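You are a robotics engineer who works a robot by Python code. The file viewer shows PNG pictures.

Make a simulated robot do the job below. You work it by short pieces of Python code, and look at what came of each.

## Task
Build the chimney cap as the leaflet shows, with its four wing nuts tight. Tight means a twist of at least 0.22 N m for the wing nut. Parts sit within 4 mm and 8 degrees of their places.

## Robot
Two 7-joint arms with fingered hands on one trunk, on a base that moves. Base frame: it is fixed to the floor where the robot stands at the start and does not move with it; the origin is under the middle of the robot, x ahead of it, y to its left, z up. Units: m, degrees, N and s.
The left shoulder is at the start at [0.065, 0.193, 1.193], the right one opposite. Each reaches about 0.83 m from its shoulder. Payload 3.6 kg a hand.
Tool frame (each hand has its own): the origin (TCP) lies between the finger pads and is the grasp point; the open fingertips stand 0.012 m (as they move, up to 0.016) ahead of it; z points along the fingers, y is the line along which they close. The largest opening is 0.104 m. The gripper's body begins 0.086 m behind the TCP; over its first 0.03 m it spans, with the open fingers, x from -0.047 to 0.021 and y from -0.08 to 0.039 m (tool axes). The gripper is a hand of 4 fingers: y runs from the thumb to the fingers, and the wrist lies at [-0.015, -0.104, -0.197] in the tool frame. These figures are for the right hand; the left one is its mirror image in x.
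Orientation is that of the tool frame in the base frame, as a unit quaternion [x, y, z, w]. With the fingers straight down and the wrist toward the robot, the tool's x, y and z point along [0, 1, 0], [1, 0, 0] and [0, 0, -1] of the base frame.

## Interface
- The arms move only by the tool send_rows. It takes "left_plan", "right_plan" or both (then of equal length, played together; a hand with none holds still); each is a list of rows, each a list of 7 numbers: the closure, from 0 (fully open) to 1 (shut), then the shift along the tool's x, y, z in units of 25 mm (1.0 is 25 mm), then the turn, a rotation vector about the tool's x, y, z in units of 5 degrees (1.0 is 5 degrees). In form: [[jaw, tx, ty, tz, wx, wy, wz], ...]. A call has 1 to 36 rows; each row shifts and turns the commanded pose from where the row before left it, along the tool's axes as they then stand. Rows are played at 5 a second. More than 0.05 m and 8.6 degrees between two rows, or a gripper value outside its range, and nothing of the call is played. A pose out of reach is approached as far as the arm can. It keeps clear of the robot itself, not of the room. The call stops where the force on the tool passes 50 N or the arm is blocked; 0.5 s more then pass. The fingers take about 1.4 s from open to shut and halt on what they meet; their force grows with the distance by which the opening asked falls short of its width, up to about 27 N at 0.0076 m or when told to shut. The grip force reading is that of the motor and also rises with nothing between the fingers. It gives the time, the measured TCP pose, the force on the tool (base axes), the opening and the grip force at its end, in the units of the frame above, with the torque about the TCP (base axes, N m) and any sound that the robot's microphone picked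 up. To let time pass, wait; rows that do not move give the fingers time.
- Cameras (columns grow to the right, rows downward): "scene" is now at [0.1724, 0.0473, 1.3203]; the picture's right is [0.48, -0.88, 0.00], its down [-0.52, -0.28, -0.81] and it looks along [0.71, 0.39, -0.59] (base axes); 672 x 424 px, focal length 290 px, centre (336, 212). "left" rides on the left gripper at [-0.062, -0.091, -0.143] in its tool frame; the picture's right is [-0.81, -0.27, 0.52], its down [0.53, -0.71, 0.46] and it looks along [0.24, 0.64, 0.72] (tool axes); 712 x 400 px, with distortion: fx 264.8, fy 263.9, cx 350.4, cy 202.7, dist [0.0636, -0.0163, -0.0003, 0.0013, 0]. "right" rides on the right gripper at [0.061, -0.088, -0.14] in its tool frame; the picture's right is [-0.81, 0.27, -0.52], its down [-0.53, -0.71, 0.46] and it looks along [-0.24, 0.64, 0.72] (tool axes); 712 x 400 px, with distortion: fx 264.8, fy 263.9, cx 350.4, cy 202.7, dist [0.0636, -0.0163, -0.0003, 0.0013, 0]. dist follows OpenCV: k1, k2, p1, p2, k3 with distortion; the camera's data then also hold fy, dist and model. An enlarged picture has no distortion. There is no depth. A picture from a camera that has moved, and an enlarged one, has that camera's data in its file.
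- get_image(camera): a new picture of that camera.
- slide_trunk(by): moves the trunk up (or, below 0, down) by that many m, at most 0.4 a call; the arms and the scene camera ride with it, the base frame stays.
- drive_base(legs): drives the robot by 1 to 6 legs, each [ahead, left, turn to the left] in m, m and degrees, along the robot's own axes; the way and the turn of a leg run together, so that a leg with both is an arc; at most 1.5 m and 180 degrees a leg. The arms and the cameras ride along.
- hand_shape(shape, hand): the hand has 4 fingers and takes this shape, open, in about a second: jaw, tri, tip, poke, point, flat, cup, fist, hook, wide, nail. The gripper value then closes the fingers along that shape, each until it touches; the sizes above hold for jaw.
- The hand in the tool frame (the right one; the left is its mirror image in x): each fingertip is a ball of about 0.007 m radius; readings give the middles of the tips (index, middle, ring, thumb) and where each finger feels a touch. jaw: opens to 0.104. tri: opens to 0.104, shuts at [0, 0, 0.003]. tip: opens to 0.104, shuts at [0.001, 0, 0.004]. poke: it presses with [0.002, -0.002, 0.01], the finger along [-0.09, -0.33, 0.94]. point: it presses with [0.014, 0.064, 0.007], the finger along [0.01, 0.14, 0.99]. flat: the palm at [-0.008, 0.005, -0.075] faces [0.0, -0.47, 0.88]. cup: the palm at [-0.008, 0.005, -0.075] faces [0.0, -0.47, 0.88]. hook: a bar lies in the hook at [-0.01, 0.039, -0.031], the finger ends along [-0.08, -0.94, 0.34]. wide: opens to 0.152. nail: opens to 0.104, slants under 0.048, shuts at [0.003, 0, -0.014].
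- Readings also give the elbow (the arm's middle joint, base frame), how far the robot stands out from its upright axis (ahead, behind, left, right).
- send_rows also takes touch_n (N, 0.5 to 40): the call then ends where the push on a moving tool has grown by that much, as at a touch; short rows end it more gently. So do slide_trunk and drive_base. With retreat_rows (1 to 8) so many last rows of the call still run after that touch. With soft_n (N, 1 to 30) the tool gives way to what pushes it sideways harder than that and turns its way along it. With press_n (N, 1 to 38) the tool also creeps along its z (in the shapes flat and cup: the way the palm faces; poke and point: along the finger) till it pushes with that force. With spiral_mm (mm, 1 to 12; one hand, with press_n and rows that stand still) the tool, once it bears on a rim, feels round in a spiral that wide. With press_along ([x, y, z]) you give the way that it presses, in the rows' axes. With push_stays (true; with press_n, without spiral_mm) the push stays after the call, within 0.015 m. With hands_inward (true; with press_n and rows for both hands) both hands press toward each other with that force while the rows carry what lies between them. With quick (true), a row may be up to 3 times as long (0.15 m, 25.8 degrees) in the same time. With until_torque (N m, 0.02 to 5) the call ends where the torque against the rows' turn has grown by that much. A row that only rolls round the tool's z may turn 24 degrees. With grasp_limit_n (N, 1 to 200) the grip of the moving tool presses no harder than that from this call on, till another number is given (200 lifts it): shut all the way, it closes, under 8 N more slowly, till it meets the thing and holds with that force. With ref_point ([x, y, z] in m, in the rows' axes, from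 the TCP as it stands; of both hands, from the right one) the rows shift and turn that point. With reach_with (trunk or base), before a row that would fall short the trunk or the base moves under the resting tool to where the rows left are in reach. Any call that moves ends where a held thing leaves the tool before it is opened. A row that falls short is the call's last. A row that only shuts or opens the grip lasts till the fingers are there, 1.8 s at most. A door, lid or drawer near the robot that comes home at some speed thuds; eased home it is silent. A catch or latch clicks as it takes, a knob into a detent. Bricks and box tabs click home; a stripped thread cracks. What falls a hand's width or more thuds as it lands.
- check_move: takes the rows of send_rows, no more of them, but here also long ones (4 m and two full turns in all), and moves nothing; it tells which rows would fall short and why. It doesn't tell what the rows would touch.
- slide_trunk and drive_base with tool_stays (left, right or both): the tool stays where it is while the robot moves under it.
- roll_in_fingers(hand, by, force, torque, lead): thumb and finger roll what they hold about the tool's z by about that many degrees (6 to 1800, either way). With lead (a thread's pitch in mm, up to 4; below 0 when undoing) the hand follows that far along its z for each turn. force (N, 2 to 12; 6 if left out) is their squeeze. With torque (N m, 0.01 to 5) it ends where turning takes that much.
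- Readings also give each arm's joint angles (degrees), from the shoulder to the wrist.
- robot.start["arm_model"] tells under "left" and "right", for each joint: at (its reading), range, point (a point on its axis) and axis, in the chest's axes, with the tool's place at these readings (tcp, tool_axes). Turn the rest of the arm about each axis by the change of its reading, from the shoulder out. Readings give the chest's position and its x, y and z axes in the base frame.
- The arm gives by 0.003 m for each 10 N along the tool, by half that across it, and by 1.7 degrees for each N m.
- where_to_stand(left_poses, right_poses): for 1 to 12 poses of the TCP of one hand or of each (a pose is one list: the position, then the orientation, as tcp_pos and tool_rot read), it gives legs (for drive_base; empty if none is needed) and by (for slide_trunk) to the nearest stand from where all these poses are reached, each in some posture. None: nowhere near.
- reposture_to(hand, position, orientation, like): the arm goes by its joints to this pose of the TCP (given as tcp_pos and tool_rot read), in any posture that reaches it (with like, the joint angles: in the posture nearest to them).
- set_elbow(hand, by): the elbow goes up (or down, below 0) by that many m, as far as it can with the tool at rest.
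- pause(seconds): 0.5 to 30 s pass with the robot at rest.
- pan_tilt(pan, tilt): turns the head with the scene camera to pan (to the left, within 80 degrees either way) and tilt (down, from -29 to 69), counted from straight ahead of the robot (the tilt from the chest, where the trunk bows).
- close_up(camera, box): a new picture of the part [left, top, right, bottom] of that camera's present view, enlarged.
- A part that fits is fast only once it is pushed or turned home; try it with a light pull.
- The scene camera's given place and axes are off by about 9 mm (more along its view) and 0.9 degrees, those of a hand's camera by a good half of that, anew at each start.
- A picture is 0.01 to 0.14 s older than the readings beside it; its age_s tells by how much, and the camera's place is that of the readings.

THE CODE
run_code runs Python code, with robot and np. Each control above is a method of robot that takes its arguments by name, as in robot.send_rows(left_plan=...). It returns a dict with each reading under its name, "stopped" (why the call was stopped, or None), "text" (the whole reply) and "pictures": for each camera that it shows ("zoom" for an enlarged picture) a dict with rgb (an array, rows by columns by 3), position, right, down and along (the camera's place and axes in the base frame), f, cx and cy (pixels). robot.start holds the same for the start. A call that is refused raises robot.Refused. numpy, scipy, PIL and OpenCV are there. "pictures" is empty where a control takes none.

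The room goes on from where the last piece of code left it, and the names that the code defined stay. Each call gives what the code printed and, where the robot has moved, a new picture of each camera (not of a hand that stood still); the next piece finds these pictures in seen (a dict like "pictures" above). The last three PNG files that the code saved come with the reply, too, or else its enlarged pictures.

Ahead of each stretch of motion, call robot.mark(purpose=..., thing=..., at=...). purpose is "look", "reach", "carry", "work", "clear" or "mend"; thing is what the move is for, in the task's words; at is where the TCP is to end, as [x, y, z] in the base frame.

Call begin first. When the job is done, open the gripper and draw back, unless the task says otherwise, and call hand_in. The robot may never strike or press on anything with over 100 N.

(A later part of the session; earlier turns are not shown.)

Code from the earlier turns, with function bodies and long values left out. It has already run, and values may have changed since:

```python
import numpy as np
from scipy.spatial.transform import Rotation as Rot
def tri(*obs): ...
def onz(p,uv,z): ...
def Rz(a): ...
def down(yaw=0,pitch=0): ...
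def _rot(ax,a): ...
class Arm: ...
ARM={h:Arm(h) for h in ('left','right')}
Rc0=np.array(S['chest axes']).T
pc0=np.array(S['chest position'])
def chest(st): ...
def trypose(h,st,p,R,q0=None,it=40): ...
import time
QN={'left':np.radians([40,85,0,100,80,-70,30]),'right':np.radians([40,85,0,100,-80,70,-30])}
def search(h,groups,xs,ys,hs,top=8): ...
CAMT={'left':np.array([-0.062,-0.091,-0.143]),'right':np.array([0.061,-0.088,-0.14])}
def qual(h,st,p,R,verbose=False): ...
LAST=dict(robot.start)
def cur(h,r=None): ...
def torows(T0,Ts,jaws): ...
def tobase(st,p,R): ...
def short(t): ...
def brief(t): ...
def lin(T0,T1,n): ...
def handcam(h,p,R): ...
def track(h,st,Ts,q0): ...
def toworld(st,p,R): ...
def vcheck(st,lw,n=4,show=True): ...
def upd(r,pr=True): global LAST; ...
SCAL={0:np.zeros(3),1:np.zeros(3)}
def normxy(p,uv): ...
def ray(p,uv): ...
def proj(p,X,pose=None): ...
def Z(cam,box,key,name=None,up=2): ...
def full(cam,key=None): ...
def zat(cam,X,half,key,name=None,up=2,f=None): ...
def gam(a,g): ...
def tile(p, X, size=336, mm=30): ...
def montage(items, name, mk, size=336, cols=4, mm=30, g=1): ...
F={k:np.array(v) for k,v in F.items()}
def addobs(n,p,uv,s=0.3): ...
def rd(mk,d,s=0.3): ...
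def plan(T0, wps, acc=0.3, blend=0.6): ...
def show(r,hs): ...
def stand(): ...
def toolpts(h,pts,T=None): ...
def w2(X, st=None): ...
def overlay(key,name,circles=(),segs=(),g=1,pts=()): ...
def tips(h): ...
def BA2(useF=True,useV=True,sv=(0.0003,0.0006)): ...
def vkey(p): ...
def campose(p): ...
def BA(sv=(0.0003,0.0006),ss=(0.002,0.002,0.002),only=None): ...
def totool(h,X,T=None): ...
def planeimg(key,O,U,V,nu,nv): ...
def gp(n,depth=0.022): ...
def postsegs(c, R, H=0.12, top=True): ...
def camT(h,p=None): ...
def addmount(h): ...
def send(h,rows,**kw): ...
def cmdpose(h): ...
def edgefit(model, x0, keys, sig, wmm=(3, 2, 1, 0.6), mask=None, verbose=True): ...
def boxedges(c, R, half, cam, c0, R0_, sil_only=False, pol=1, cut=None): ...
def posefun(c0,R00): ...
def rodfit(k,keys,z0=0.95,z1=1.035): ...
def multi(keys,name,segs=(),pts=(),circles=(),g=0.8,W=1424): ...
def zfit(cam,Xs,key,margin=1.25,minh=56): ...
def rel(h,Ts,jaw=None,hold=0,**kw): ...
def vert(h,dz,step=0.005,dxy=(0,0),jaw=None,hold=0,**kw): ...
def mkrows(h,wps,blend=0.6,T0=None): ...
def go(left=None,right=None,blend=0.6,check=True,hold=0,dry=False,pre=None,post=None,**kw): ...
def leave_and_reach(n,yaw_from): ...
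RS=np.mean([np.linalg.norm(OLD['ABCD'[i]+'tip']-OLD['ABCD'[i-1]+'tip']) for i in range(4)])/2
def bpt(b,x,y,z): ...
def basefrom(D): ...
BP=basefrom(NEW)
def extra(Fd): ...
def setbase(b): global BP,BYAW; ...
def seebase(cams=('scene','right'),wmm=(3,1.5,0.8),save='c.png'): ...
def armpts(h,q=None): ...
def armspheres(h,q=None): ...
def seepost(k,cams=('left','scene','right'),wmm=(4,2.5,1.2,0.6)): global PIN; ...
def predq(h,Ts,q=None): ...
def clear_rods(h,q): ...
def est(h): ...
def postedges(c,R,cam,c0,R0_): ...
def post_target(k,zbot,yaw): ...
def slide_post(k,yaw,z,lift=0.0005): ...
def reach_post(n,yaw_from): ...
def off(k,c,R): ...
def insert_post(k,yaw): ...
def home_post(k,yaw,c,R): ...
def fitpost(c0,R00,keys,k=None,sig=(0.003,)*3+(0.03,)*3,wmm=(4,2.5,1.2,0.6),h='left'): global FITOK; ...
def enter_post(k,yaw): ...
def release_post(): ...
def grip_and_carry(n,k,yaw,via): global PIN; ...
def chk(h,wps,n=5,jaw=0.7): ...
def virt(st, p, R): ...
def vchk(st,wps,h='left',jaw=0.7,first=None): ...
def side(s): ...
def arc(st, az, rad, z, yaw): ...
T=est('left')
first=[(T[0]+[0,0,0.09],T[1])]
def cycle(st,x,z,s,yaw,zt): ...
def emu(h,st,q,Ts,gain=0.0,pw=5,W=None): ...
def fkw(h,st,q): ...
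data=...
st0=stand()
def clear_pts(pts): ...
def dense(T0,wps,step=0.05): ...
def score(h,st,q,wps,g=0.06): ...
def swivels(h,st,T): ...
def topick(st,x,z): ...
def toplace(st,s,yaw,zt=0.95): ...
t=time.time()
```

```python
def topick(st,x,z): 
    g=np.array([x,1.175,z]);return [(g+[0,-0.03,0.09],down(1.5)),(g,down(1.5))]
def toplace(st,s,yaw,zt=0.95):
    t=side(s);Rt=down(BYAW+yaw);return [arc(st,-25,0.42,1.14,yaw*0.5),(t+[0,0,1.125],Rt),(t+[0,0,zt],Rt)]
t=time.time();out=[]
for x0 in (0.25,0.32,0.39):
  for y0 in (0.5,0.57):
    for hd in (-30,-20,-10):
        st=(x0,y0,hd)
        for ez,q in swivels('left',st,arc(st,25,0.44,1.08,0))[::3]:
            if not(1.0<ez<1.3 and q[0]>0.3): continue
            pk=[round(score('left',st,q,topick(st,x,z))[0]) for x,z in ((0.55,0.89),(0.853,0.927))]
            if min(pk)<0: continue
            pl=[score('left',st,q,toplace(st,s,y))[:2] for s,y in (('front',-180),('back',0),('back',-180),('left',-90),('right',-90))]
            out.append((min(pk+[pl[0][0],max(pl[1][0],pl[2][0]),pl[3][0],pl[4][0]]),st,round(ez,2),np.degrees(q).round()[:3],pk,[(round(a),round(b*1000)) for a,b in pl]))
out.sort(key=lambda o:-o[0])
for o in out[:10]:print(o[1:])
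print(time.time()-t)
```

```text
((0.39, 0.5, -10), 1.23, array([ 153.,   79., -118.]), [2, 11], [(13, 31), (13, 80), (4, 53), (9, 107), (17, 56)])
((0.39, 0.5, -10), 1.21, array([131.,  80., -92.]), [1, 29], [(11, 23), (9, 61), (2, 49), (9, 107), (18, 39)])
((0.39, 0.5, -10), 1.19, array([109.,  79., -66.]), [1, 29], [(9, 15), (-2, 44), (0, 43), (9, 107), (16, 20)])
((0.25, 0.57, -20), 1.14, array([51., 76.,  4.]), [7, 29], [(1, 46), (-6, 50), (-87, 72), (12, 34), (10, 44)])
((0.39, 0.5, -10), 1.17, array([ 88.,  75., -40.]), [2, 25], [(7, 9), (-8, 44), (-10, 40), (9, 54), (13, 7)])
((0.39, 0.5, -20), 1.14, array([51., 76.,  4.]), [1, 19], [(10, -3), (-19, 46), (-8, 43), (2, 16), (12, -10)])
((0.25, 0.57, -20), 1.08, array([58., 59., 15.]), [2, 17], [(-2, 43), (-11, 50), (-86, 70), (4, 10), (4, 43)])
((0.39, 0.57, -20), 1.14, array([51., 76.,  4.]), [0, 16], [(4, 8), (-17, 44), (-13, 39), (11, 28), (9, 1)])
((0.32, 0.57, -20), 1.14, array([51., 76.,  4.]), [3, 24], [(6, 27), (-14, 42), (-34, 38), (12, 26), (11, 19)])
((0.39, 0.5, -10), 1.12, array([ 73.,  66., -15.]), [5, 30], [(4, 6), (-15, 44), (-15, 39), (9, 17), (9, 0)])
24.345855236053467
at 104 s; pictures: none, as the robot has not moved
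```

```python
def rot_about(st0,st1,T): return toworld(st1,*tobase(st0,*T))
def headclear(st,T,pts):
    head=np.array([st[0],st[1],0])+Rz(st[2])@np.array([0.09,0,1.35]);return min(np.linalg.norm(x-head) for x in (T[0]+T[1]@CAMT['left'],pts[5],pts[4]))
t=time.time()
for hp in (-56.4,-46):
    st=(0.293,0.587,hp);print('place heading',hp)
    for s,yaw in (('front',0),('front',-180),('back',0),('left',-90),('right',-90)):
        tt=side(s);Rt=down(BYAW+yaw);H=(tt+[0,0,1.125],Rt);seen_=set()
        a=ARM['left'];pc,Rc=chest(st);QN0=QN['left'].copy();QN['left']=np.radians([120,40,-70,110,80,-100,100+yaw*0.8])
        sw=swivels('left',st,H);QN['left']=QN0
        for ez,q in sw[::2]:
            if q[0]<0.8 or round(ez/0.04) in seen_: continue
            seen_.add(round(ez/0.04));m,cl,q1=score('left',st,q,[(tt+[0,0,0.95],Rt)])
            if m<3 or cl<0.015: continue
            row=[]
            for x,z in ((0.55,0.89),(0.68,0.89),(0.853,0.927)):
                rr=[]
                for hd in (hp,-25,-5,15):
                    s1=(0.293,0.587,hd);g=np.array([x,1.175,z]);H1=rot_about(st,s1,H)
                    w=([arc(s1,-10,0.42,1.13,yaw*0.3)] if hd<-30 else [])+[arc(s1,40,0.42,1.09,0),(g+[0,0,0.09],down(1.5)),(g,down(1.5))]
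                    rr.append(round(score('left',s1,q,w)[0]))
                row.append(rr)
            print('  ',s,yaw,'elbow',round(ez,2),np.degrees(q).round()[:3],'m',round(m),'cl',round(cl*1000),row)
print(time.time()-t)
```

```text
place heading -56.4
   front 0 elbow 1.35 [ 149.   21. -102.] m 8 cl 74 [[-78, -121, 6, 7], [-36, 4, 6, 7], [-14, 4, 6, 7]]
   front 0 elbow 1.4 [ 161.   17. -115.] m 13 cl 94 [[-78, -114, 3, 9], [-30, 0, 3, 9], [-11, 0, 3, 9]]
   front -180 elbow 1.21 [118.  40. -70.] m 28 cl 21 [[-84, -120, 13, 26], [-82, 8, 26, 26], [-11, 27, 26, 23]]
   front -180 elbow 1.25 [129.  42. -85.] m 35 cl 36 [[-78, -141, 11, 33], [-57, 6, 32, 33], [-11, 29, 33, 23]]
   front -180 elbow 1.29 [ 140.   42. -101.] m 26 cl 51 [[-78, -133, 9, 21], [-45, 5, 22, 22], [-11, 19, 22, 22]]
   front -180 elbow 1.33 [ 151.   39. -116.] m 17 cl 67 [[-78, -123, 6, 7], [-38, 2, 6, 8], [-13, 2, 6, 8]]
   front -180 elbow 1.37 [ 160.   34. -131.] m 6 cl 81 [[-78, -122, -6, -7], [-36, -6, -6, -7], [-14, -6, -6, -7]]
   back 0 elbow 1.29 [140.  45. -98.] m 7 cl 54 [[-78, -129, 9, 8], [-42, 4, 9, 8], [-11, 6, 9, 8]]
   back 0 elbow 1.33 [ 151.   43. -114.] m 15 cl 69 [[-78, -116, 7, 16], [-33, 3, 15, 16], [-10, 7, 15, 16]]
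   back 0 elbow 1.37 [ 162.   38. -129.] m 13 cl 86 [[-78, -111, 1, 8], [-30, 0, 1, 8], [-11, 0, 1, 8]]
   left -90 elbow 1.13 [ 83.  63. -19.] m 3 cl 103 [[-190, 0, 13, 20], [-193, 5, 14, 20], [-20, 5, 14, 20]]
   left -90 elbow 1.17 [ 94.  71. -34.] m 3 cl 107 [[-159, -108, 13, 20], [-143, 8, 14, 20], [-16, 10, 14, 20]]
   left -90 elbow 1.2 [108.  76. -51.] m 3 cl 107 [[-106, -112, 13, 20], [-106, 8, 14, 20], [-10, 10, 14, 20]]
   left -90 elbow 1.23 [138.  79. -84.] m 3 cl 107 [[-78, -139, 11, 20], [-55, 5, 14, 20], [-11, 10, 14, 20]]
   right -90 elbow 1.23 [123.  46. -76.] m 40 cl 25 [[-78, -137, 13, 38], [-70, 7, 34, 40], [-11, 27, 36, 23]]
   right -90 elbow 1.27 [135.  47. -92.] m 40 cl 41 [[-78, -137, 11, 36], [-48, 5, 30, 36], [-11, 27, 34, 23]]
   right -90 elbow 1.31 [ 146.   45. -108.] m 29 cl 58 [[-78, -124, 8, 23], [-39, 4, 19, 24], [-13, 15, 19, 23]]
   right -90 elbow 1.34 [ 157.   41. -124.] m 16 cl 76 [[-78, -114, 4, 12], [-30, 0, 4, 12], [-12, 0, 4, 12]]
place heading -46
   front 0 elbow 1.34 [146.   9. -97.] m 8 cl 68 [[-57, -126, 6, 8], [-56, 4, 6, 8], [4, 5, 6, 8]]
   front 0 elbow 1.39 [ 157.    7. -110.] m 18 cl 89 [[-57, -115, 6, 13], [-51, 1, 8, 13], [4, 1, 8, 13]]
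   front 0 elbow 1.43 [ 168.    2. -121.] m 8 cl 107 [[-57, -115, -2, 2], [-50, -3, -2, 2], [-3, -3, -2, 2]]
   front -180 elbow 1.22 [120.  25. -72.] m 27 cl 23 [[-93, -124, 13, 26], [-81, 8, 26, 26], [12, 26, 26, 23]]
   front -180 elbow 1.26 [130.  26. -87.] m 33 cl 39 [[-66, -140, 11, 31], [-64, 6, 31, 31], [14, 26, 31, 23]]
   front -180 elbow 1.3 [ 139.   26. -102.] m 22 cl 55 [[-57, -130, 8, 18], [-56, 4, 17, 18], [13, 15, 17, 18]]
   front -180 elbow 1.34 [ 148.   23. -116.] m 10 cl 71 [[-57, -122, 0, 0], [-52, 0, 0, 2], [0, 0, 0, 2]]
   back 0 elbow 1.28 [133.  30. -90.] m 6 cl 50 [[-63, -137, 8, 9], [-63, 4, 8, 9], [4, 4, 8, 9]]
   back 0 elbow 1.32 [ 144.   29. -105.] m 16 cl 67 [[-57, -123, 8, 18], [-55, 4, 17, 18], [13, 13, 17, 18]]
   back 0 elbow 1.36 [ 154.   26. -119.] m 21 cl 85 [[-57, -112, 6, 15], [-50, 0, 7, 15], [1, 0, 7, 15]]
   back 0 elbow 1.4 [ 163.   20. -133.] m 9 cl 96 [[-57, -112, -6, 6], [-50, -8, -6, 6], [-6, -8, -6, 6]]
   left -90 elbow 1.13 [ 93.  47. -32.] m 10 cl 55 [[-239, -105, 13, 17], [-159, 8, 17, 17], [8, 12, 17, 17]]
   left -90 elbow 1.17 [103.  55. -46.] m 10 cl 104 [[-149, -110, 13, 21], [-148, 8, 17, 21], [9, 12, 17, 21]]
   left -90 elbow 1.21 [116.  60. -61.] m 10 cl 107 [[-108, -117, 13, 21], [-98, 8, 17, 21], [11, 12, 17, 21]]
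   left -90 elbow 1.24 [130.  63. -78.] m 10 cl 107 [[-81, -140, 13, 21], [-72, 6, 17, 21], [13, 12, 17, 21]]
   left -90 elbow 1.27 [144.  63. -94.] m 10 cl 107 [[-59, -134, 10, 21], [-61, 5, 17, 21], [14, 12, 17, 21]]
   right -90 elbow 1.21 [118.  29. -69.] m 42 cl 19 [[-102, -123, 13, 37], [-92, 8, 34, 37], [11, 24, 34, 23]]
   right -90 elbow 1.26 [129.  31. -85.] m 46 cl 36 [[-72, -140, 12, 38], [-67, 6, 34, 42], [13, 24, 34, 23]]
   right -90 elbow 1.3 [ 139.   30. -100.] m 35 cl 55 [[-57, -129, 9, 28], [-57, 4, 25, 30], [15, 21, 25, 23]]
   right -90 elbow 1.34 [ 149.   28. -115.] m 22 cl 76 [[-57, -116, 6, 16], [-50, 2, 9, 16], [1, 2, 9, 16]]
   right -90 elbow 1.37 [ 157.   23. -128.] m 3 cl 96 [[-57, -115, -6, 0], [-50, -10, -6, 3], [-12, -10, -6, 3]]
39.59595847129822
at 104 s; pictures: none, as the robot has not moved
```

```python
T=est('left');up=np.r_[T[0][:2],1.11]
robot.mark(purpose='clear',thing='post',at=up.tolist())
r=go(left=[(up,T[1],0.5)],blend=0.4,pre=[0.58])
HP=-56.4;HR=6.0
def turn_to(hd,**kw):
    r=upd(robot.drive_base(legs=[[0,0,hd-stand()[2]]],**kw),False);print('stand',stand(),'stopped',r['stopped'],'t',r['clock']);return r
if r and not r['stopped']:
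    seebase(cams=('right',),save=None)
    hov=np.array([0.545,1.165,0.975])
    robot.mark(purpose='reach',thing='first lower panel',at=hov.tolist())
    r=turn_to(HR)
    st=stand();print(est('left')[0])
    w=[(*arc(st,20,0.36,1.12,30),0.8),(*arc(st,60,0.40,1.06,5),0.8,0.7),(hov,down(1.5),0.6)]
    print(score('left',st,np.radians(LAST['left_joint angles']),w))
    r=go(left=w,dry=True)
```

```text
left: p [0.5987 0.364  1.109 ] w 0.043 grip 0.0 F [-0.6, 0.1, 0.7] tq [-0.02, 0.0, 0.03] q [157.1, 29.4, -104.0, 132.0, 108.7, -107.7, 159.6] | err mm [ 1.8  2.6 -1. ] deg [0.03 0.04 0.04]
t 106.4 stopped: None ["left joints allow a turn about the tool's z of: [30.0, -30.0]"]
fit: [('bright', 182, 0.14)]
base [0.7046 0.2799 8.29  ] moved mm [ 0.1 -0.2] deg -0.15
stand (0.2963, 0.5881, 5.4) stopped None t 109.3
[0.6355 0.7457 1.1086]
(np.float64(7.509812982642914), np.float64(0.10955820173762132), array([ 2.5597,  2.1691, -1.8469,  1.8694,  1.5627, -1.2143, -0.3684]))
20 rows; NOT MOVED: every row is in reach
at 109 s; pictures: scene, right, left, 757_zoom.png
```

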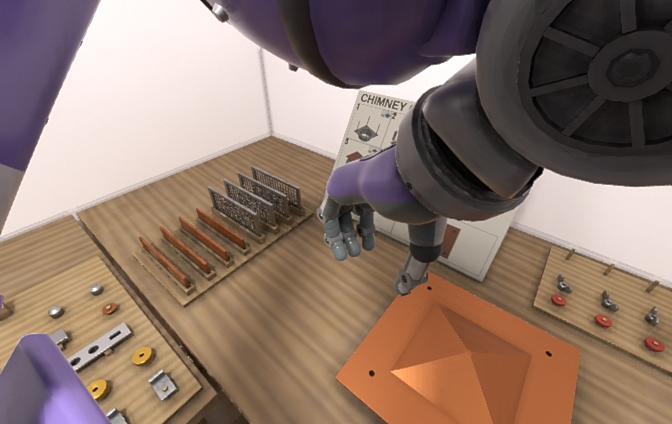

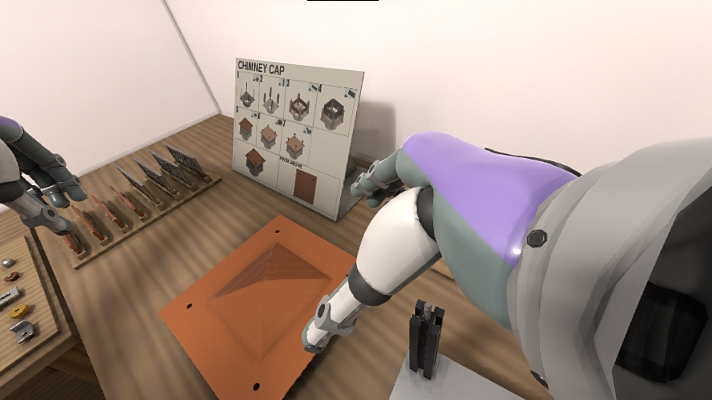

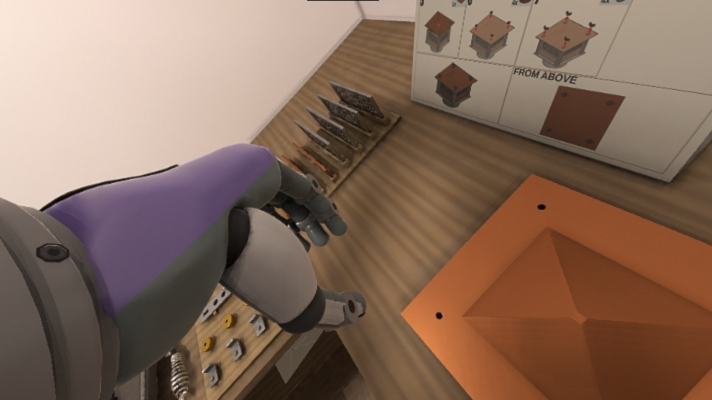

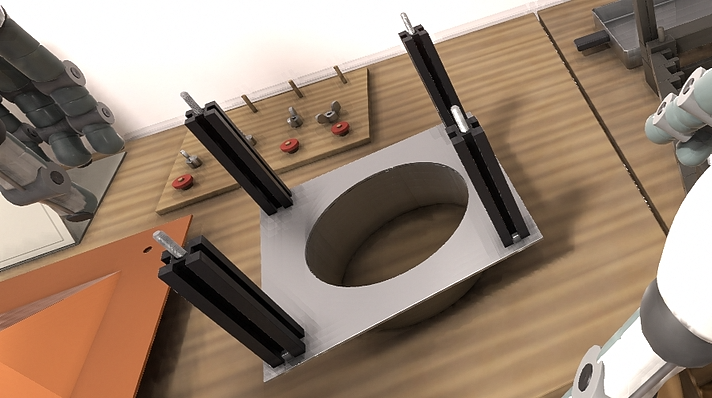

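```python
STAND=2;SCAL[2]=np.zeros(3)
Z('scene',[125,195,265,310],'k1','a.png');Z('scene',[195,155,320,255],'k2','b.png')
F['hNL']=np.array([0.643,0.738,0.88]);F['hFL']=np.array([0.834,0.741,0.88])
montage([('hFR','scene'),('hNL','scene'),('hFL','scene'),('w1','scene'),('w3','scene'),('hNR','right'),('hNL','right'),('hFL','right'),('hNL','left'),('hFL','left')],'c.png','m1',mm=40)
```

```text
at 109 s; pictures: a.png, b.png, c.png
```

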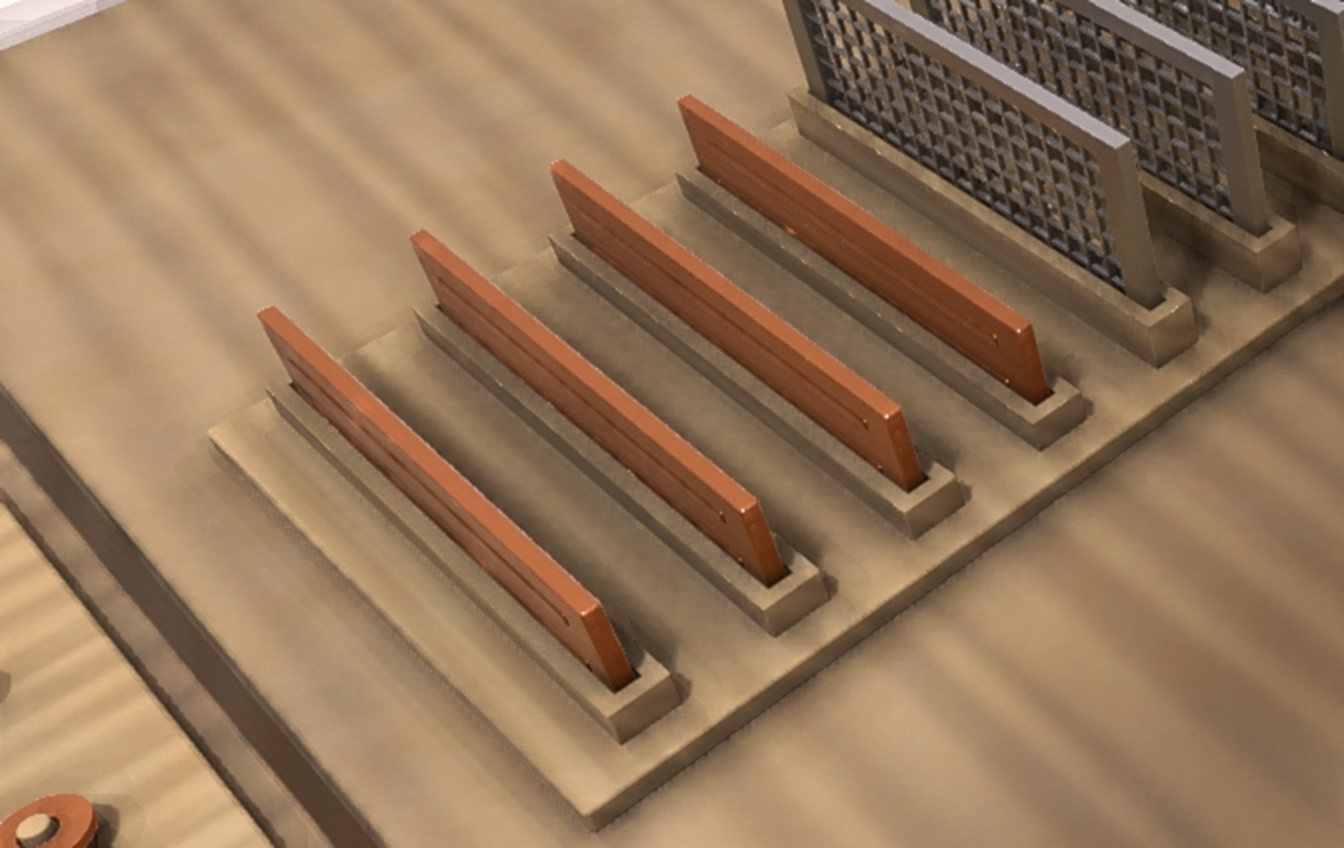

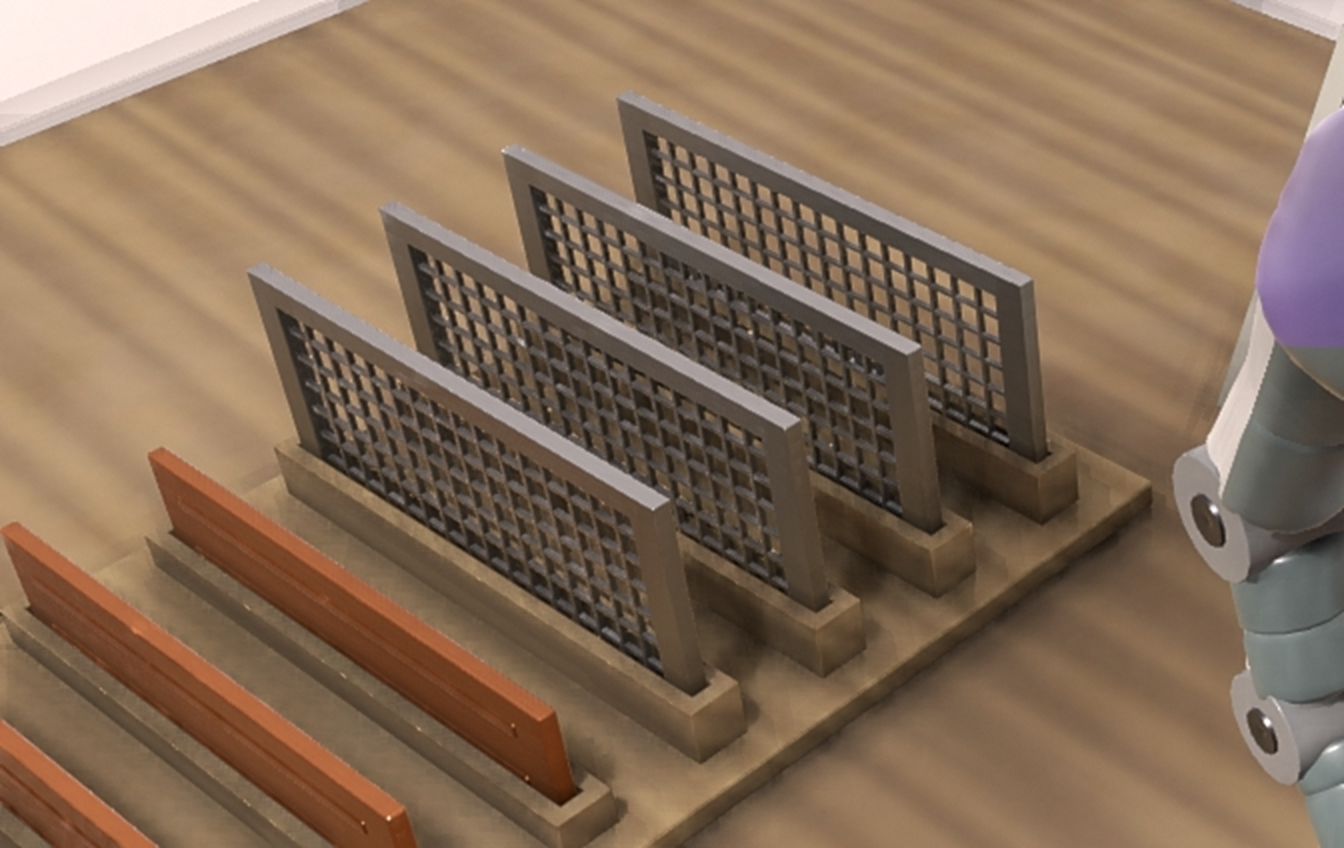

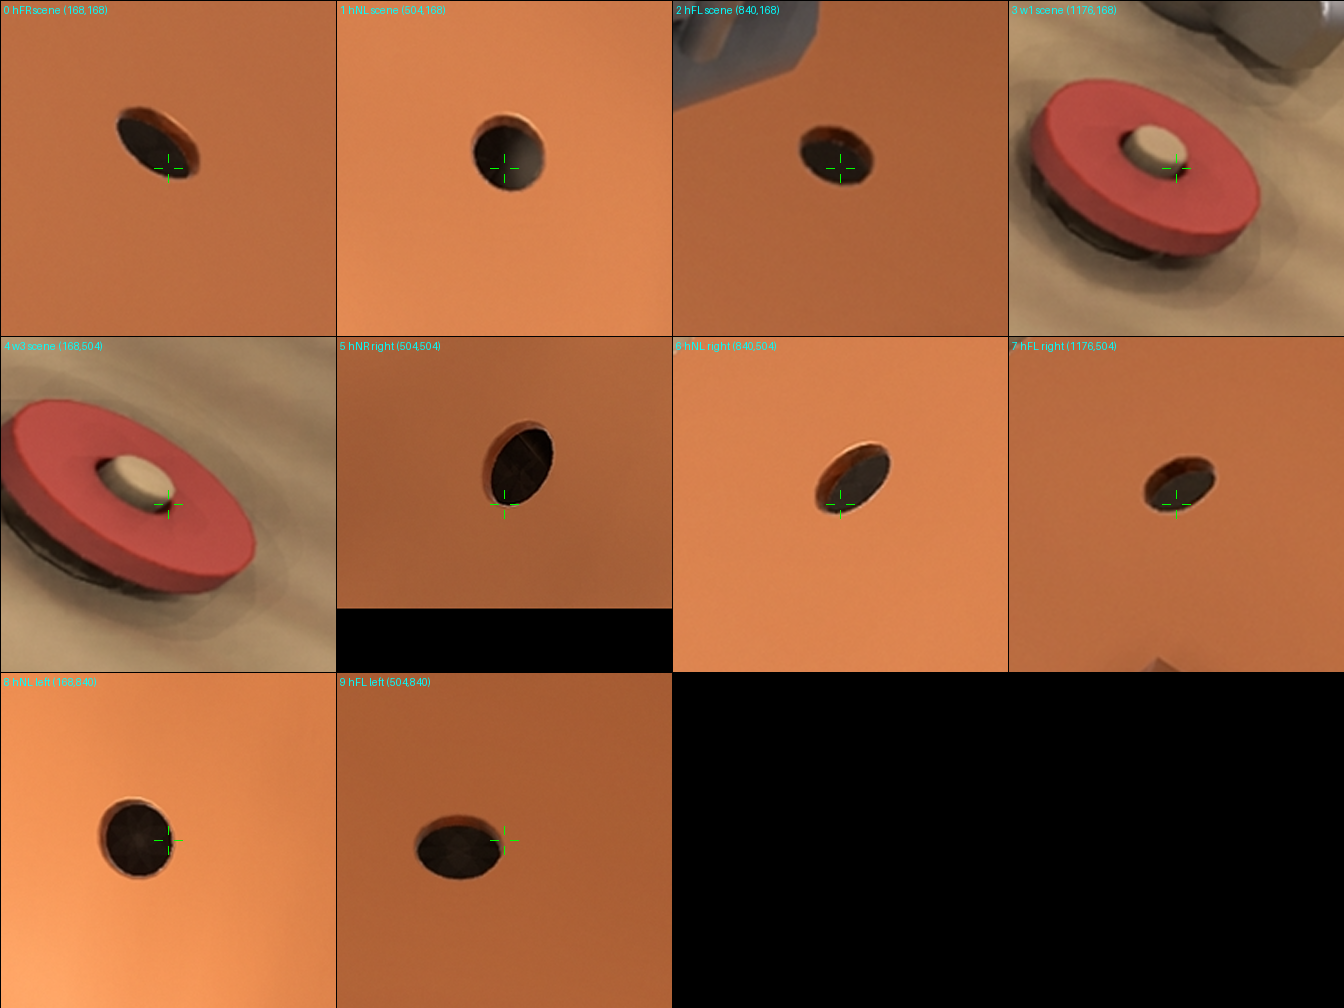

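```python
rd('m1',{0:(158,143),1:(508,151),2:(836,155),3:(1160,145),4:(143,477),5:(518,464),6:(852,478),7:(1179,484),8:(136,838),9:(459,847)})
addobs('hNL','S1',(231,435),1);addobs('hFL','S1',(656,195),1)
pn={'l1R':[('k1',(590,607)),('S2',(443,572)),('L2',(585,663))],'l2R':[('k1',(748,503)),('S2',(564,523)),('L2',(602,509))],'l3R':[('k1',(893,412)),('S2',(688,480)),('L2',(618,367))],'l4R':[('k1',(1023,326)),('k2',(547,716)),('S2',(797,433))],
'l1L':[('k1',(266,310)),('S2',(154,476))],'l2L':[('k1',(418,234)),('S2',(283,433)),('L2',(256,729))],'l3L':[('k1',(558,163)),('S2',(404,393))],'l4L':[('k1',(686,99)),('k2',(156,452)),('S2',(518,354))],
'm1R':[('k2',(662,505)),('S2',(868,295))],'m2R':[('k2',(793,425)),('S2',(967,259))],'m3R':[('k2',(913,350)),('S2',(1062,225))],'m4R':[('k2',(1025,281)),('S2',(1155,194))],
'm1L':[('k2',(256,268)),('S2',(586,231))],'m2L':[('k2',(387,206)),('S2',(694,196))],'m3L':[('k2',(510,149)),('S2',(786,163))],'m4L':[('k2',(624,95)),('S2',(880,133))]}
for n,o in pn.items():
    F[n]=tri(*o)[0]
    for k,uv in o: addobs(n,k,uv,0.7 if k[0]=='k' else 1.2)
_ex2=extra
def extra(Fd):
    r=list(_ex2(Fd))
    for t in 'lm':
        if t+'1R' in Fd:
            z=np.array([Fd[f'{t}{i}{s}'][2] for i in range(1,5) for s in 'RL']);r+=list((z-z.mean())/0.0003)
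    if 'hNL' in Fd:
        H=np.array([Fd[k] for k in ('hNL','hNR','hFR','hFL')]);r+=list((H[:,2]-H[:,2].mean())/0.0003);v=H[:,:2]-H[:,:2].mean(0)
        for i in range(4): r+=list((np.array([-v[i-1,1],v[i-1,0]])-v[i])/0.0003)
    return np.array(r)
t=time.time();BA(ss=(0.005,0.005,0.005),only=list(pn)+['hNL','hNR','hFR','hFL','w1','oAtip','oCtip']);print(time.time()-t)
for t in 'lm':
    for i in range(1,5):
        a,b=F[f'{t}{i}R'],F[f'{t}{i}L'];print(t,i,(a+b)/2,round(np.linalg.norm(a-b),4),round(np.degrees(np.arctan2(a[0]-b[0],b[1]-a[1])),2))
print('thick',np.linalg.norm(onz('k1',(580,613),F['l1R'][2])-onz('k1',(599,602),F['l1R'][2])),np.linalg.norm(onz('k2',(653,510),F['m1R'][2])-onz('k2',(671,500),F['m1R'][2])))
Z('left',[265,70,410,205],'k3','a.png');Z('right',[40,135,230,275],'k4','b.png');
```

```text
scene [ 4.2  0.6 10.1] [0.49 0.47 0.07]; left [ 7.5 -6.2 -4.1] [0.15 0.16 0.09]; right [  2.2   1.1 -16.4] [-0.28  0.52  0.06]; stand 0 [-0.9  1.1] 0.07; stand 2 [-1.1 -1.4] -0.13; cost 72.4 rms 0.14
  hFL [0.8323 0.7398 0.8797] [0.6 0.7 0.8]
  hFR [0.8348 0.5499 0.8798] [0.5 0.5 0.8]
  hNL [0.6425 0.7374 0.8799] [0.6 0.7 0.8]
  hNR [0.6448 0.5476 0.8797] [0.4 0.6 0.8]
  l1L [0.5503 1.2597 0.8978] [1.3 2.7 1.5]
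  l1R [0.5555 1.0865 0.8978] [1.1 2.1 1.5]
  l2L [0.5932 1.2604 0.8978] [1.3 2.6 1.5]
  l2R [0.5983 1.0882 0.8978] [1.1 2.1 1.5]
  l3L [0.6365 1.2613 0.8978] [1.4 2.7 1.5]
  l3R [0.641  1.0881 0.8978] [1.2 2.1 1.5]
  l4L [0.6793 1.2622 0.8978] [1.4 2.6 1.5]
  l4R [0.684  1.0895 0.8979] [1.3 2.  1.5]
  m1L [0.7225 1.2641 0.9365] [1.6 2.8 1.5]
  m1R [0.7279 1.0904 0.9366] [1.5 2.2 1.4]
  m2L [0.7657 1.2654 0.9365] [1.8 2.8 1.5]
  m2R [0.7704 1.0918 0.9366] [1.6 2.2 1.4]
  m3L [0.8084 1.2668 0.9365] [1.8 2.8 1.5]
  m3R [0.8135 1.0936 0.9366] [1.7 2.2 1.4]
  m4L [0.8519 1.2682 0.9365] [2.  2.8 1.5]
  m4R [0.8569 1.0949 0.9366] [1.8 2.2 1.4]
  oAtip [0.6142 0.3698 1.0547] [0.4 0.5 0.7]
  oCtip [0.8059 0.1814 1.0547] [0.5 0.4 0.7]
  w1 [0.967  0.5517 0.8725] [0.6 0.5 0.8]
3.6169447898864746
l 1 [0.5529 1.1731 0.8978] 0.1733 1.73
l 2 [0.5957 1.1743 0.8978] 0.1723 1.68
l 3 [0.6388 1.1747 0.8978] 0.1733 1.5
l 4 [0.6817 1.1759 0.8978] 0.1728 1.57
m 1 [0.7252 1.1773 0.9365] 0.1737 1.78
m 2 [0.7681 1.1786 0.9365] 0.1736 1.53
m 3 [0.811  1.1802 0.9366] 0.1732 1.66
m 4 [0.8544 1.1815 0.9365] 0.1733 1.68
thick 0.004690573821840402 0.00537078174637271
at 109 s; pictures: a.png, b.png
```

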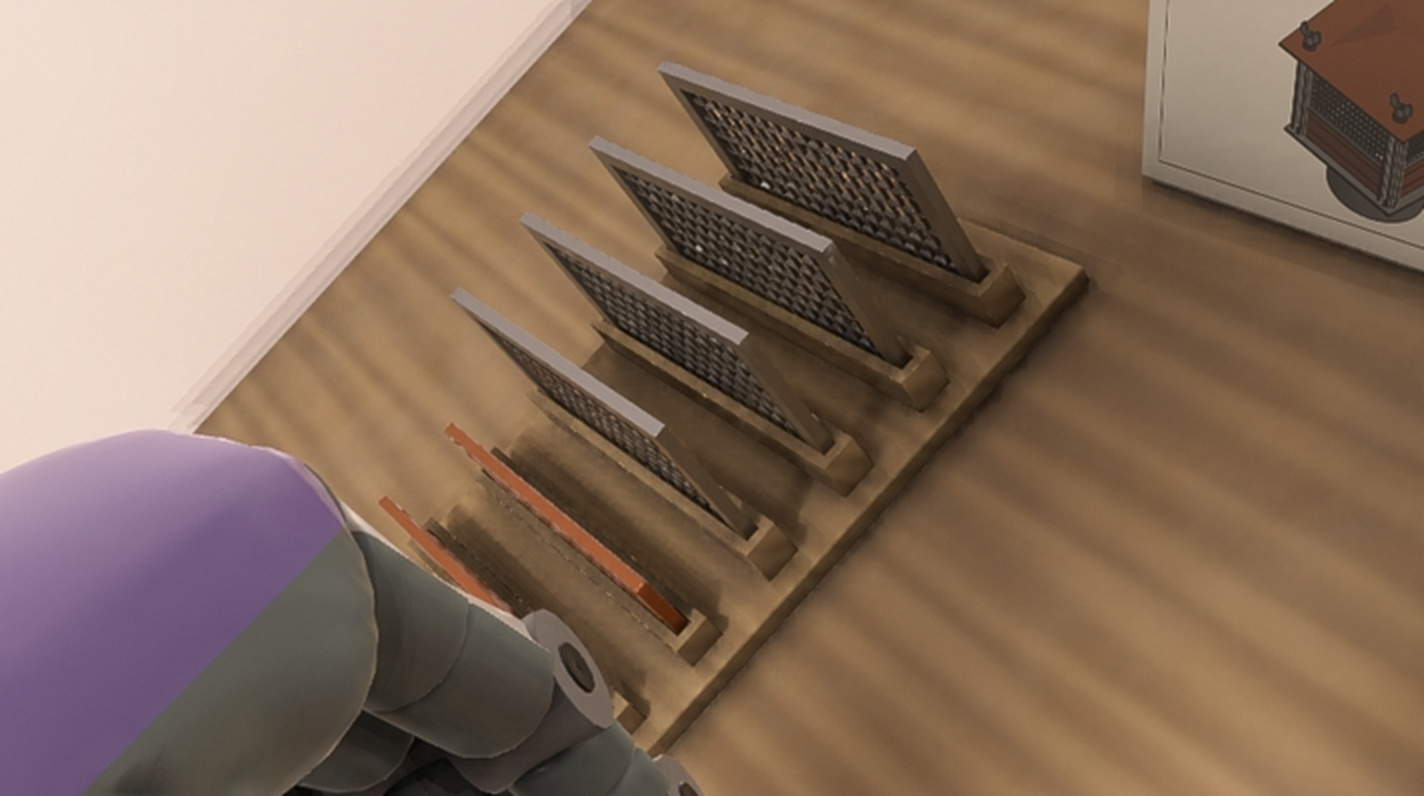

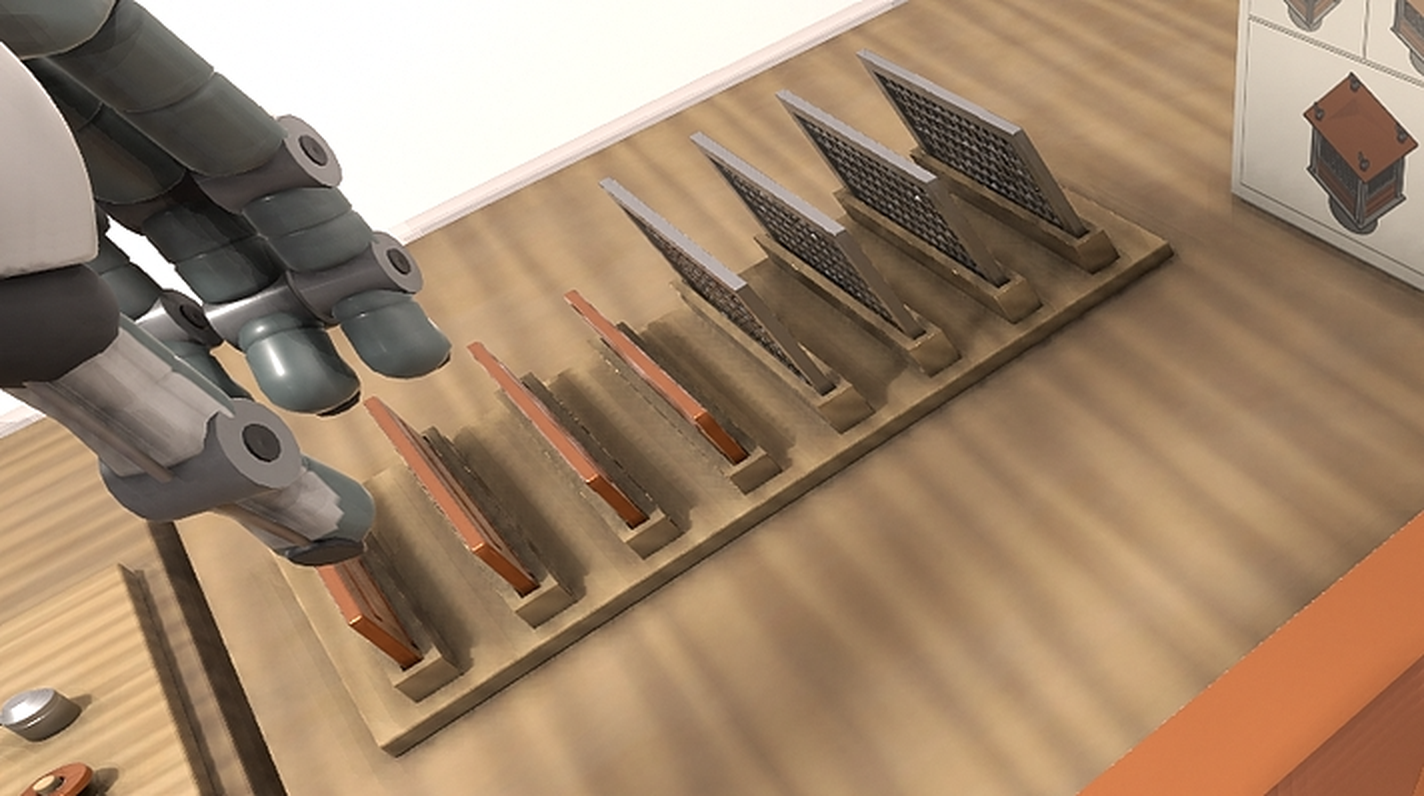

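```python
def w2inv(X):
    s=SCAL[STAND];c0=np.array([0.72,0.285,0]);return (np.array(X)-c0-np.array([s[0],s[1],0]))@_rot((0,0,1),s[2])+c0
RY=1.65;PL=0.174;PT=0.005;HH={'l':0.040,'m':0.079}
def ptop(n): return (F[n+'R']+F[n+'L'])/2
def panelsegs(c,R,H,L=None):
    L=L or PL;h=np.array([L/2,PT/2,H/2]);q=lambda a,b,d:c+R@(h*[a,b,d])
    return [[q(1,b,1),q(1,b,-1),q(-1,b,-1),q(-1,b,1),q(1,b,1)] for b in (-1,1)]+[[q(a,-1,d),q(a,1,d)] for a in (-1,1) for d in (-1,1)]
def rackR(): return down(RY)@np.diag([1,-1,-1.])
def pgrasp(n,depth=0.007): return w2inv(ptop(n)-[0,0,depth])-down(RY)@[0.003,0,0]
g=pgrasp('l1');st=stand()
robot.mark(purpose='reach',thing='first lower panel',at=g.tolist())
w=[(*arc(st,20,0.36,1.12,30),0.85),(*arc(st,60,0.40,1.05,5),0.85,0.8),(g+[0,0,0.075],down(RY),0.7),(g+[0,0,0.03],down(RY),0.4)]
r=go(left=w)
def showrack(n,name='a.png'):
    H=HH[n[0]];c=ptop(n)-[0,0,H/2];ends=[F[n+'R'],F[n+'L'],F[n+'R']-[0,0,H],F[n+'L']-[0,0,H]]
    for cam in ('left','scene','right'): zfit(cam,ends+list(tips('left')),'v'+cam,margin=1.15)
    zat('left',F[n+'R'],56,'vz')
    multi(['vleft','vscene','vright','vz'],name,panelsegs(c,rackR(),H),circles=[(x,0.007) for x in tips('left')])
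showrack('l1')
```

```text
left: p [0.5531 1.1703 0.922 ] w 0.0225 grip 0.1 F [-0.1, 0.3, -0.3] tq [-0.02, -0.03, 0.01] q [145.4, 124.2, -114.3, 103.6, 89.2, -59.8, -24.7] | err mm [ 1.  -0.8  1.2] deg [-0.08 -0.08 -0.03]
t 113.9 stopped: None ["left joints allow a turn about the tool's z of: [150.0, -170.0]"]
at 114 s; pictures: scene, left, a.png
```

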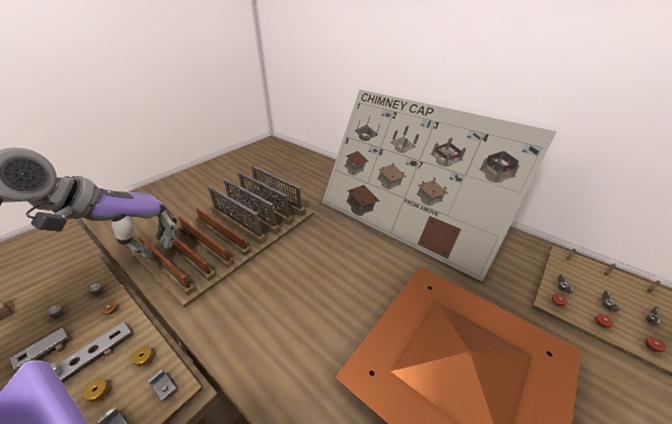

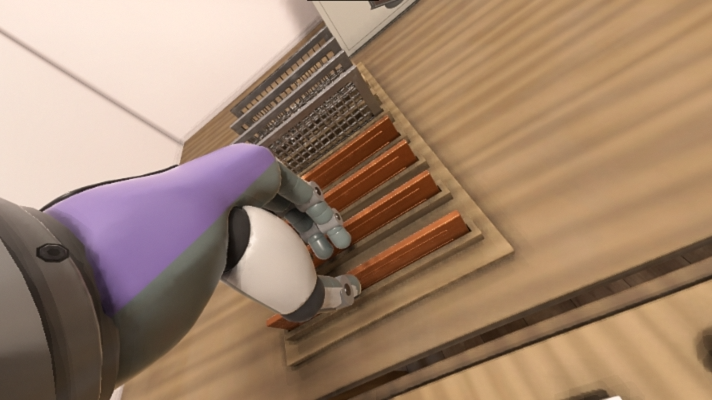

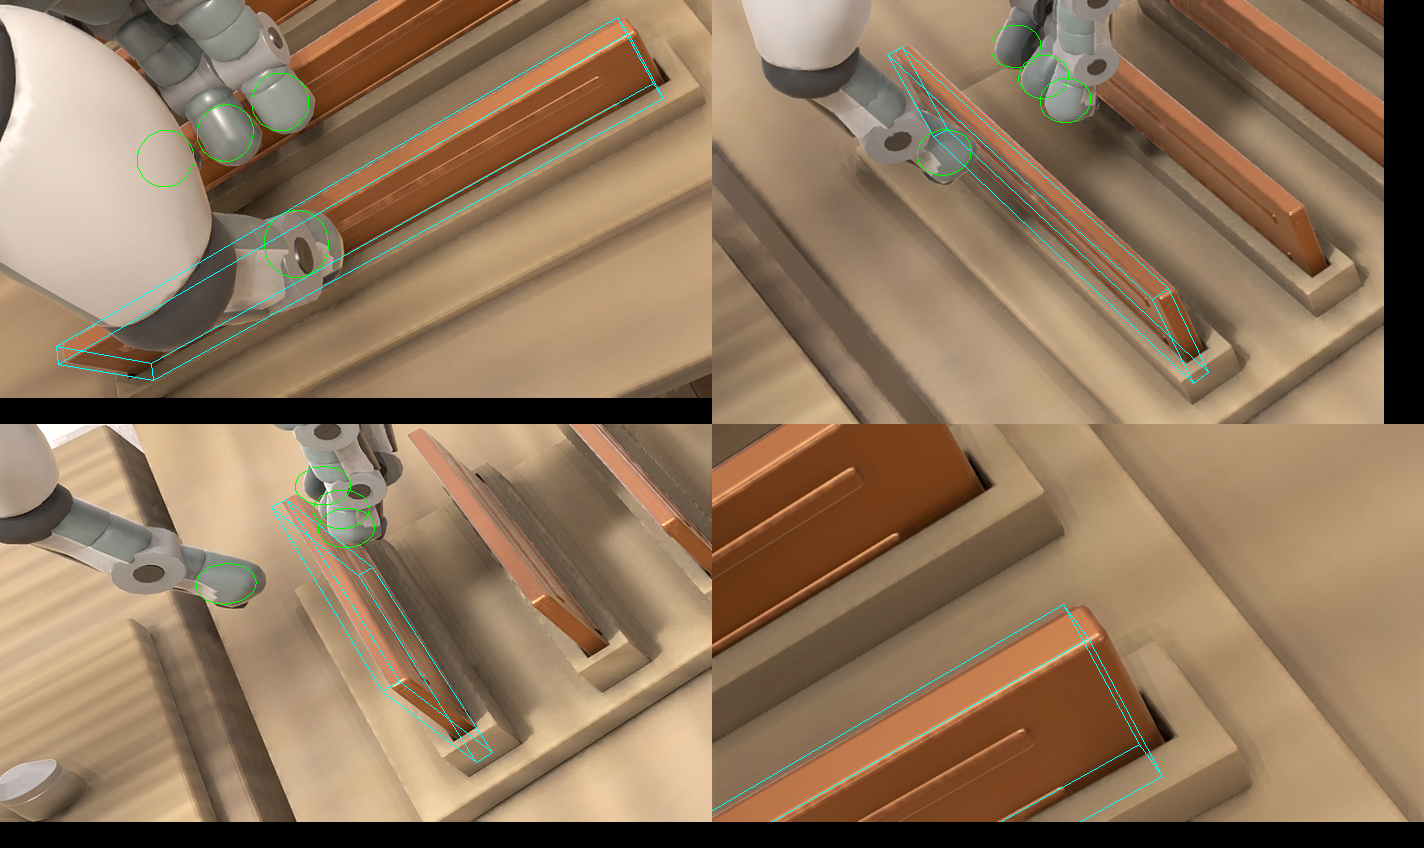

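```python
montage([(n,'left') for n in ['l1R','l2R','l3R','l4R','m1R','m2R','l1L']]+[(n,'right') for n in ['l1R','l1L','l4R','m4R','m4L']],'a.png','m1',mm=30)
```

```text
at 114 s; pictures: a.png
```

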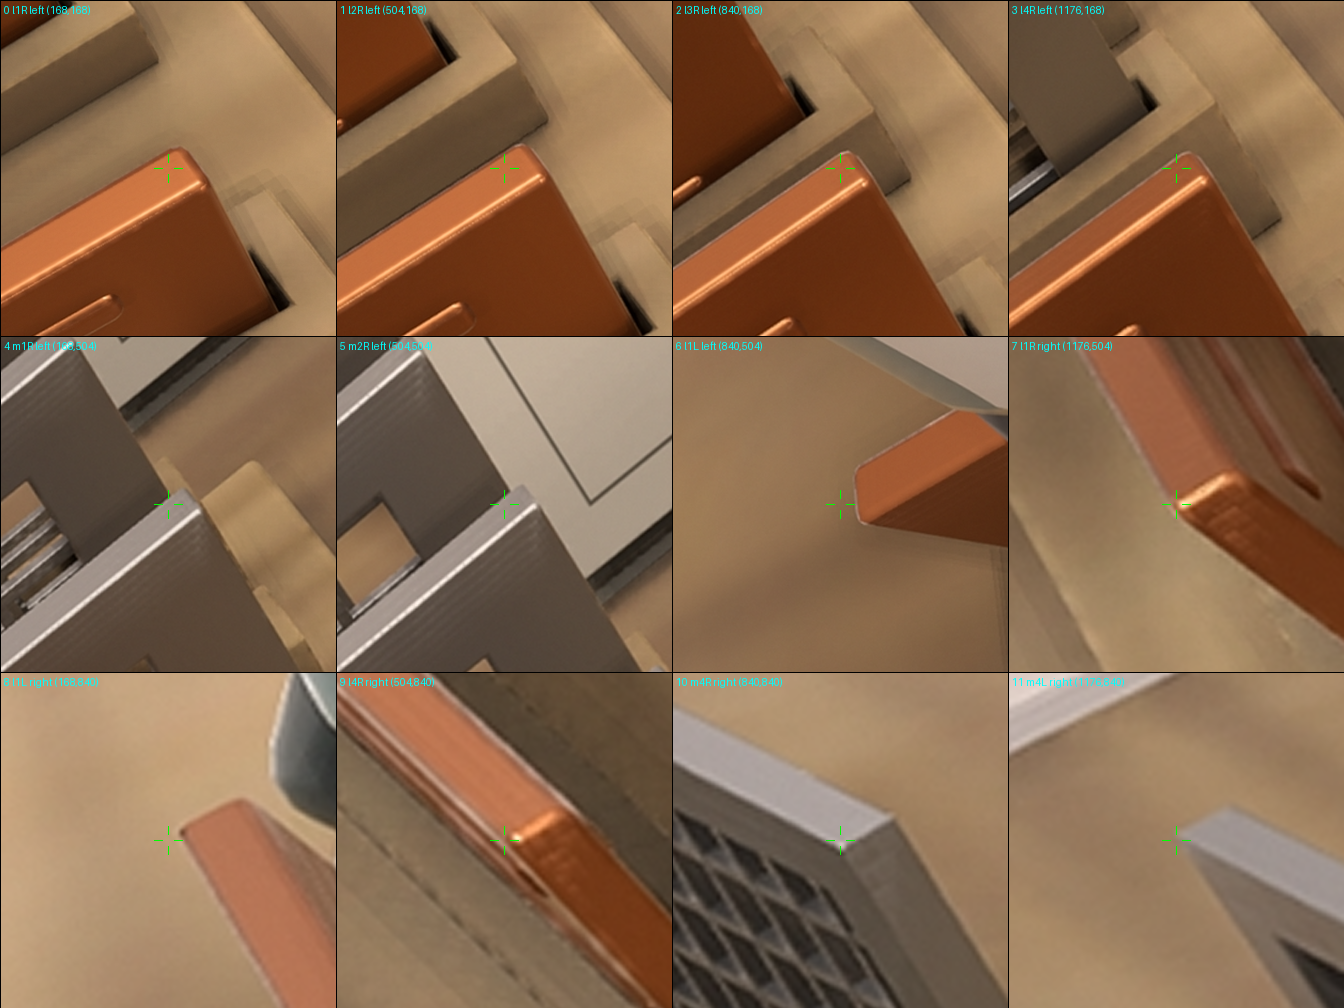

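```python
rd('m1',{0:(196,164),1:(535,159),2:(860,164),3:(1199,163),4:(194,498),5:(530,495),6:(857,497),7:(1206,489),8:(210,814),9:(535,823),10:(867,831),11:(1202,820)},0.4)
BA(ss=(0.005,0.005,0.005),only=['l1R','l1L','l4R','m1R','m4R','m4L','oAtip','oCtip','oAcor','hNL'])
for t in 'lm':
    for i in range(1,5):
        a,b=F[f'{t}{i}R'],F[f'{t}{i}L'];print(t,i,(a+b)/2,round(np.linalg.norm(a-b),4),round(np.degrees(np.arctan2(a[0]-b[0],b[1]-a[1])),2))
g=pgrasp('l1',0.006);T=est('left');print(g,T[0])
Ts=[(g+[0,0,0.018],down(RY)),(g+[0,0,0.008],down(RY)),(g+[0,0,0.002],down(RY)),(g,down(RY))]
r=send('left',torows(T,Ts,0.8)+[[1.0,0,0,0,0,0,0]],grasp_limit_n=12);print(LAST['left_fingertips'])
showrack('l1')
```

```text
scene [4.  0.7 9.9] [0.49 0.46 0.03]; left [ 6.9 -5.8 -4.2] [0.14 0.18 0.04]; right [  2.4   1.  -16.7] [-0.32  0.46  0.  ]; stand 0 [-0.6  0.9] 0.08; stand 2 [-1.  -0.7] -0.1; cost 83.4 rms 0.14
  hNL [0.642  0.7378 0.8798] [0.6 0.7 0.8]
  l1L [0.5498 1.2598 0.8976] [1.  1.2 0.9]
  l1R [0.5546 1.0859 0.8977] [0.9 1.  0.9]
  l4R [0.6833 1.0894 0.8976] [0.9 0.9 0.8]
  m1R [0.7266 1.0901 0.9364] [1.  0.9 0.8]
  m4L [0.8508 1.2686 0.9365] [1.1 1.5 0.9]
  m4R [0.8559 1.0947 0.9364] [1.  1.3 0.9]
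  oAcor [0.5941 0.3895 0.9131] [0.4 0.5 0.7]
  oAtip [0.6142 0.3701 1.0546] [0.4 0.5 0.7]
  oCtip [0.8061 0.1817 1.0546] [0.5 0.4 0.7]
l 1 [0.5522 1.1728 0.8976] 0.1739 1.59
l 2 [0.5947 1.1736 0.8977] 0.1728 1.66
l 3 [0.6378 1.1745 0.8976] 0.1729 1.57
l 4 [0.6808 1.1757 0.8976] 0.1726 1.7
m 1 [0.7239 1.1769 0.9364] 0.1737 1.77
m 2 [0.7668 1.1782 0.9364] 0.1737 1.54
m 3 [0.8098 1.1801 0.9364] 0.1728 1.75
m 4 [0.8533 1.1816 0.9364] 0.174 1.68
[0.5518 1.1703 0.8916] [0.5524 1.1704 0.9208]
left: p [0.5538 1.1708 0.8927] w 0.0015 grip 11.7 F [0.5, -0.1, 0.2] tq [-0.02, 0.0, -0.03] q [147.5, 124.7, -120.4, 101.6, 88.1, -55.9, -26.8] | err mm [  1.7  -0.3 -28.1] deg [ 0.16 -0.16 -0.19]
t 116.9 stopped: None ['left_touch: [[-0.0057, 0.0, 0.0025], [0.0105, 0.0, 0.0051], [0.0279, -0.0006, 0.0007], [0.0001, -0.0064, 0.0019]]', "left joints allow a turn about the tool's z of: [150.0, -100.0]"]
[[-0.0046, 0.0049, 0.0029], [0.0104, 0.0055, 0.0041], [0.0275, 0.0047, -0.0008], [0.0003, -0.0114, 0.0034]]
at 117 s; pictures: scene, left, a.png
```

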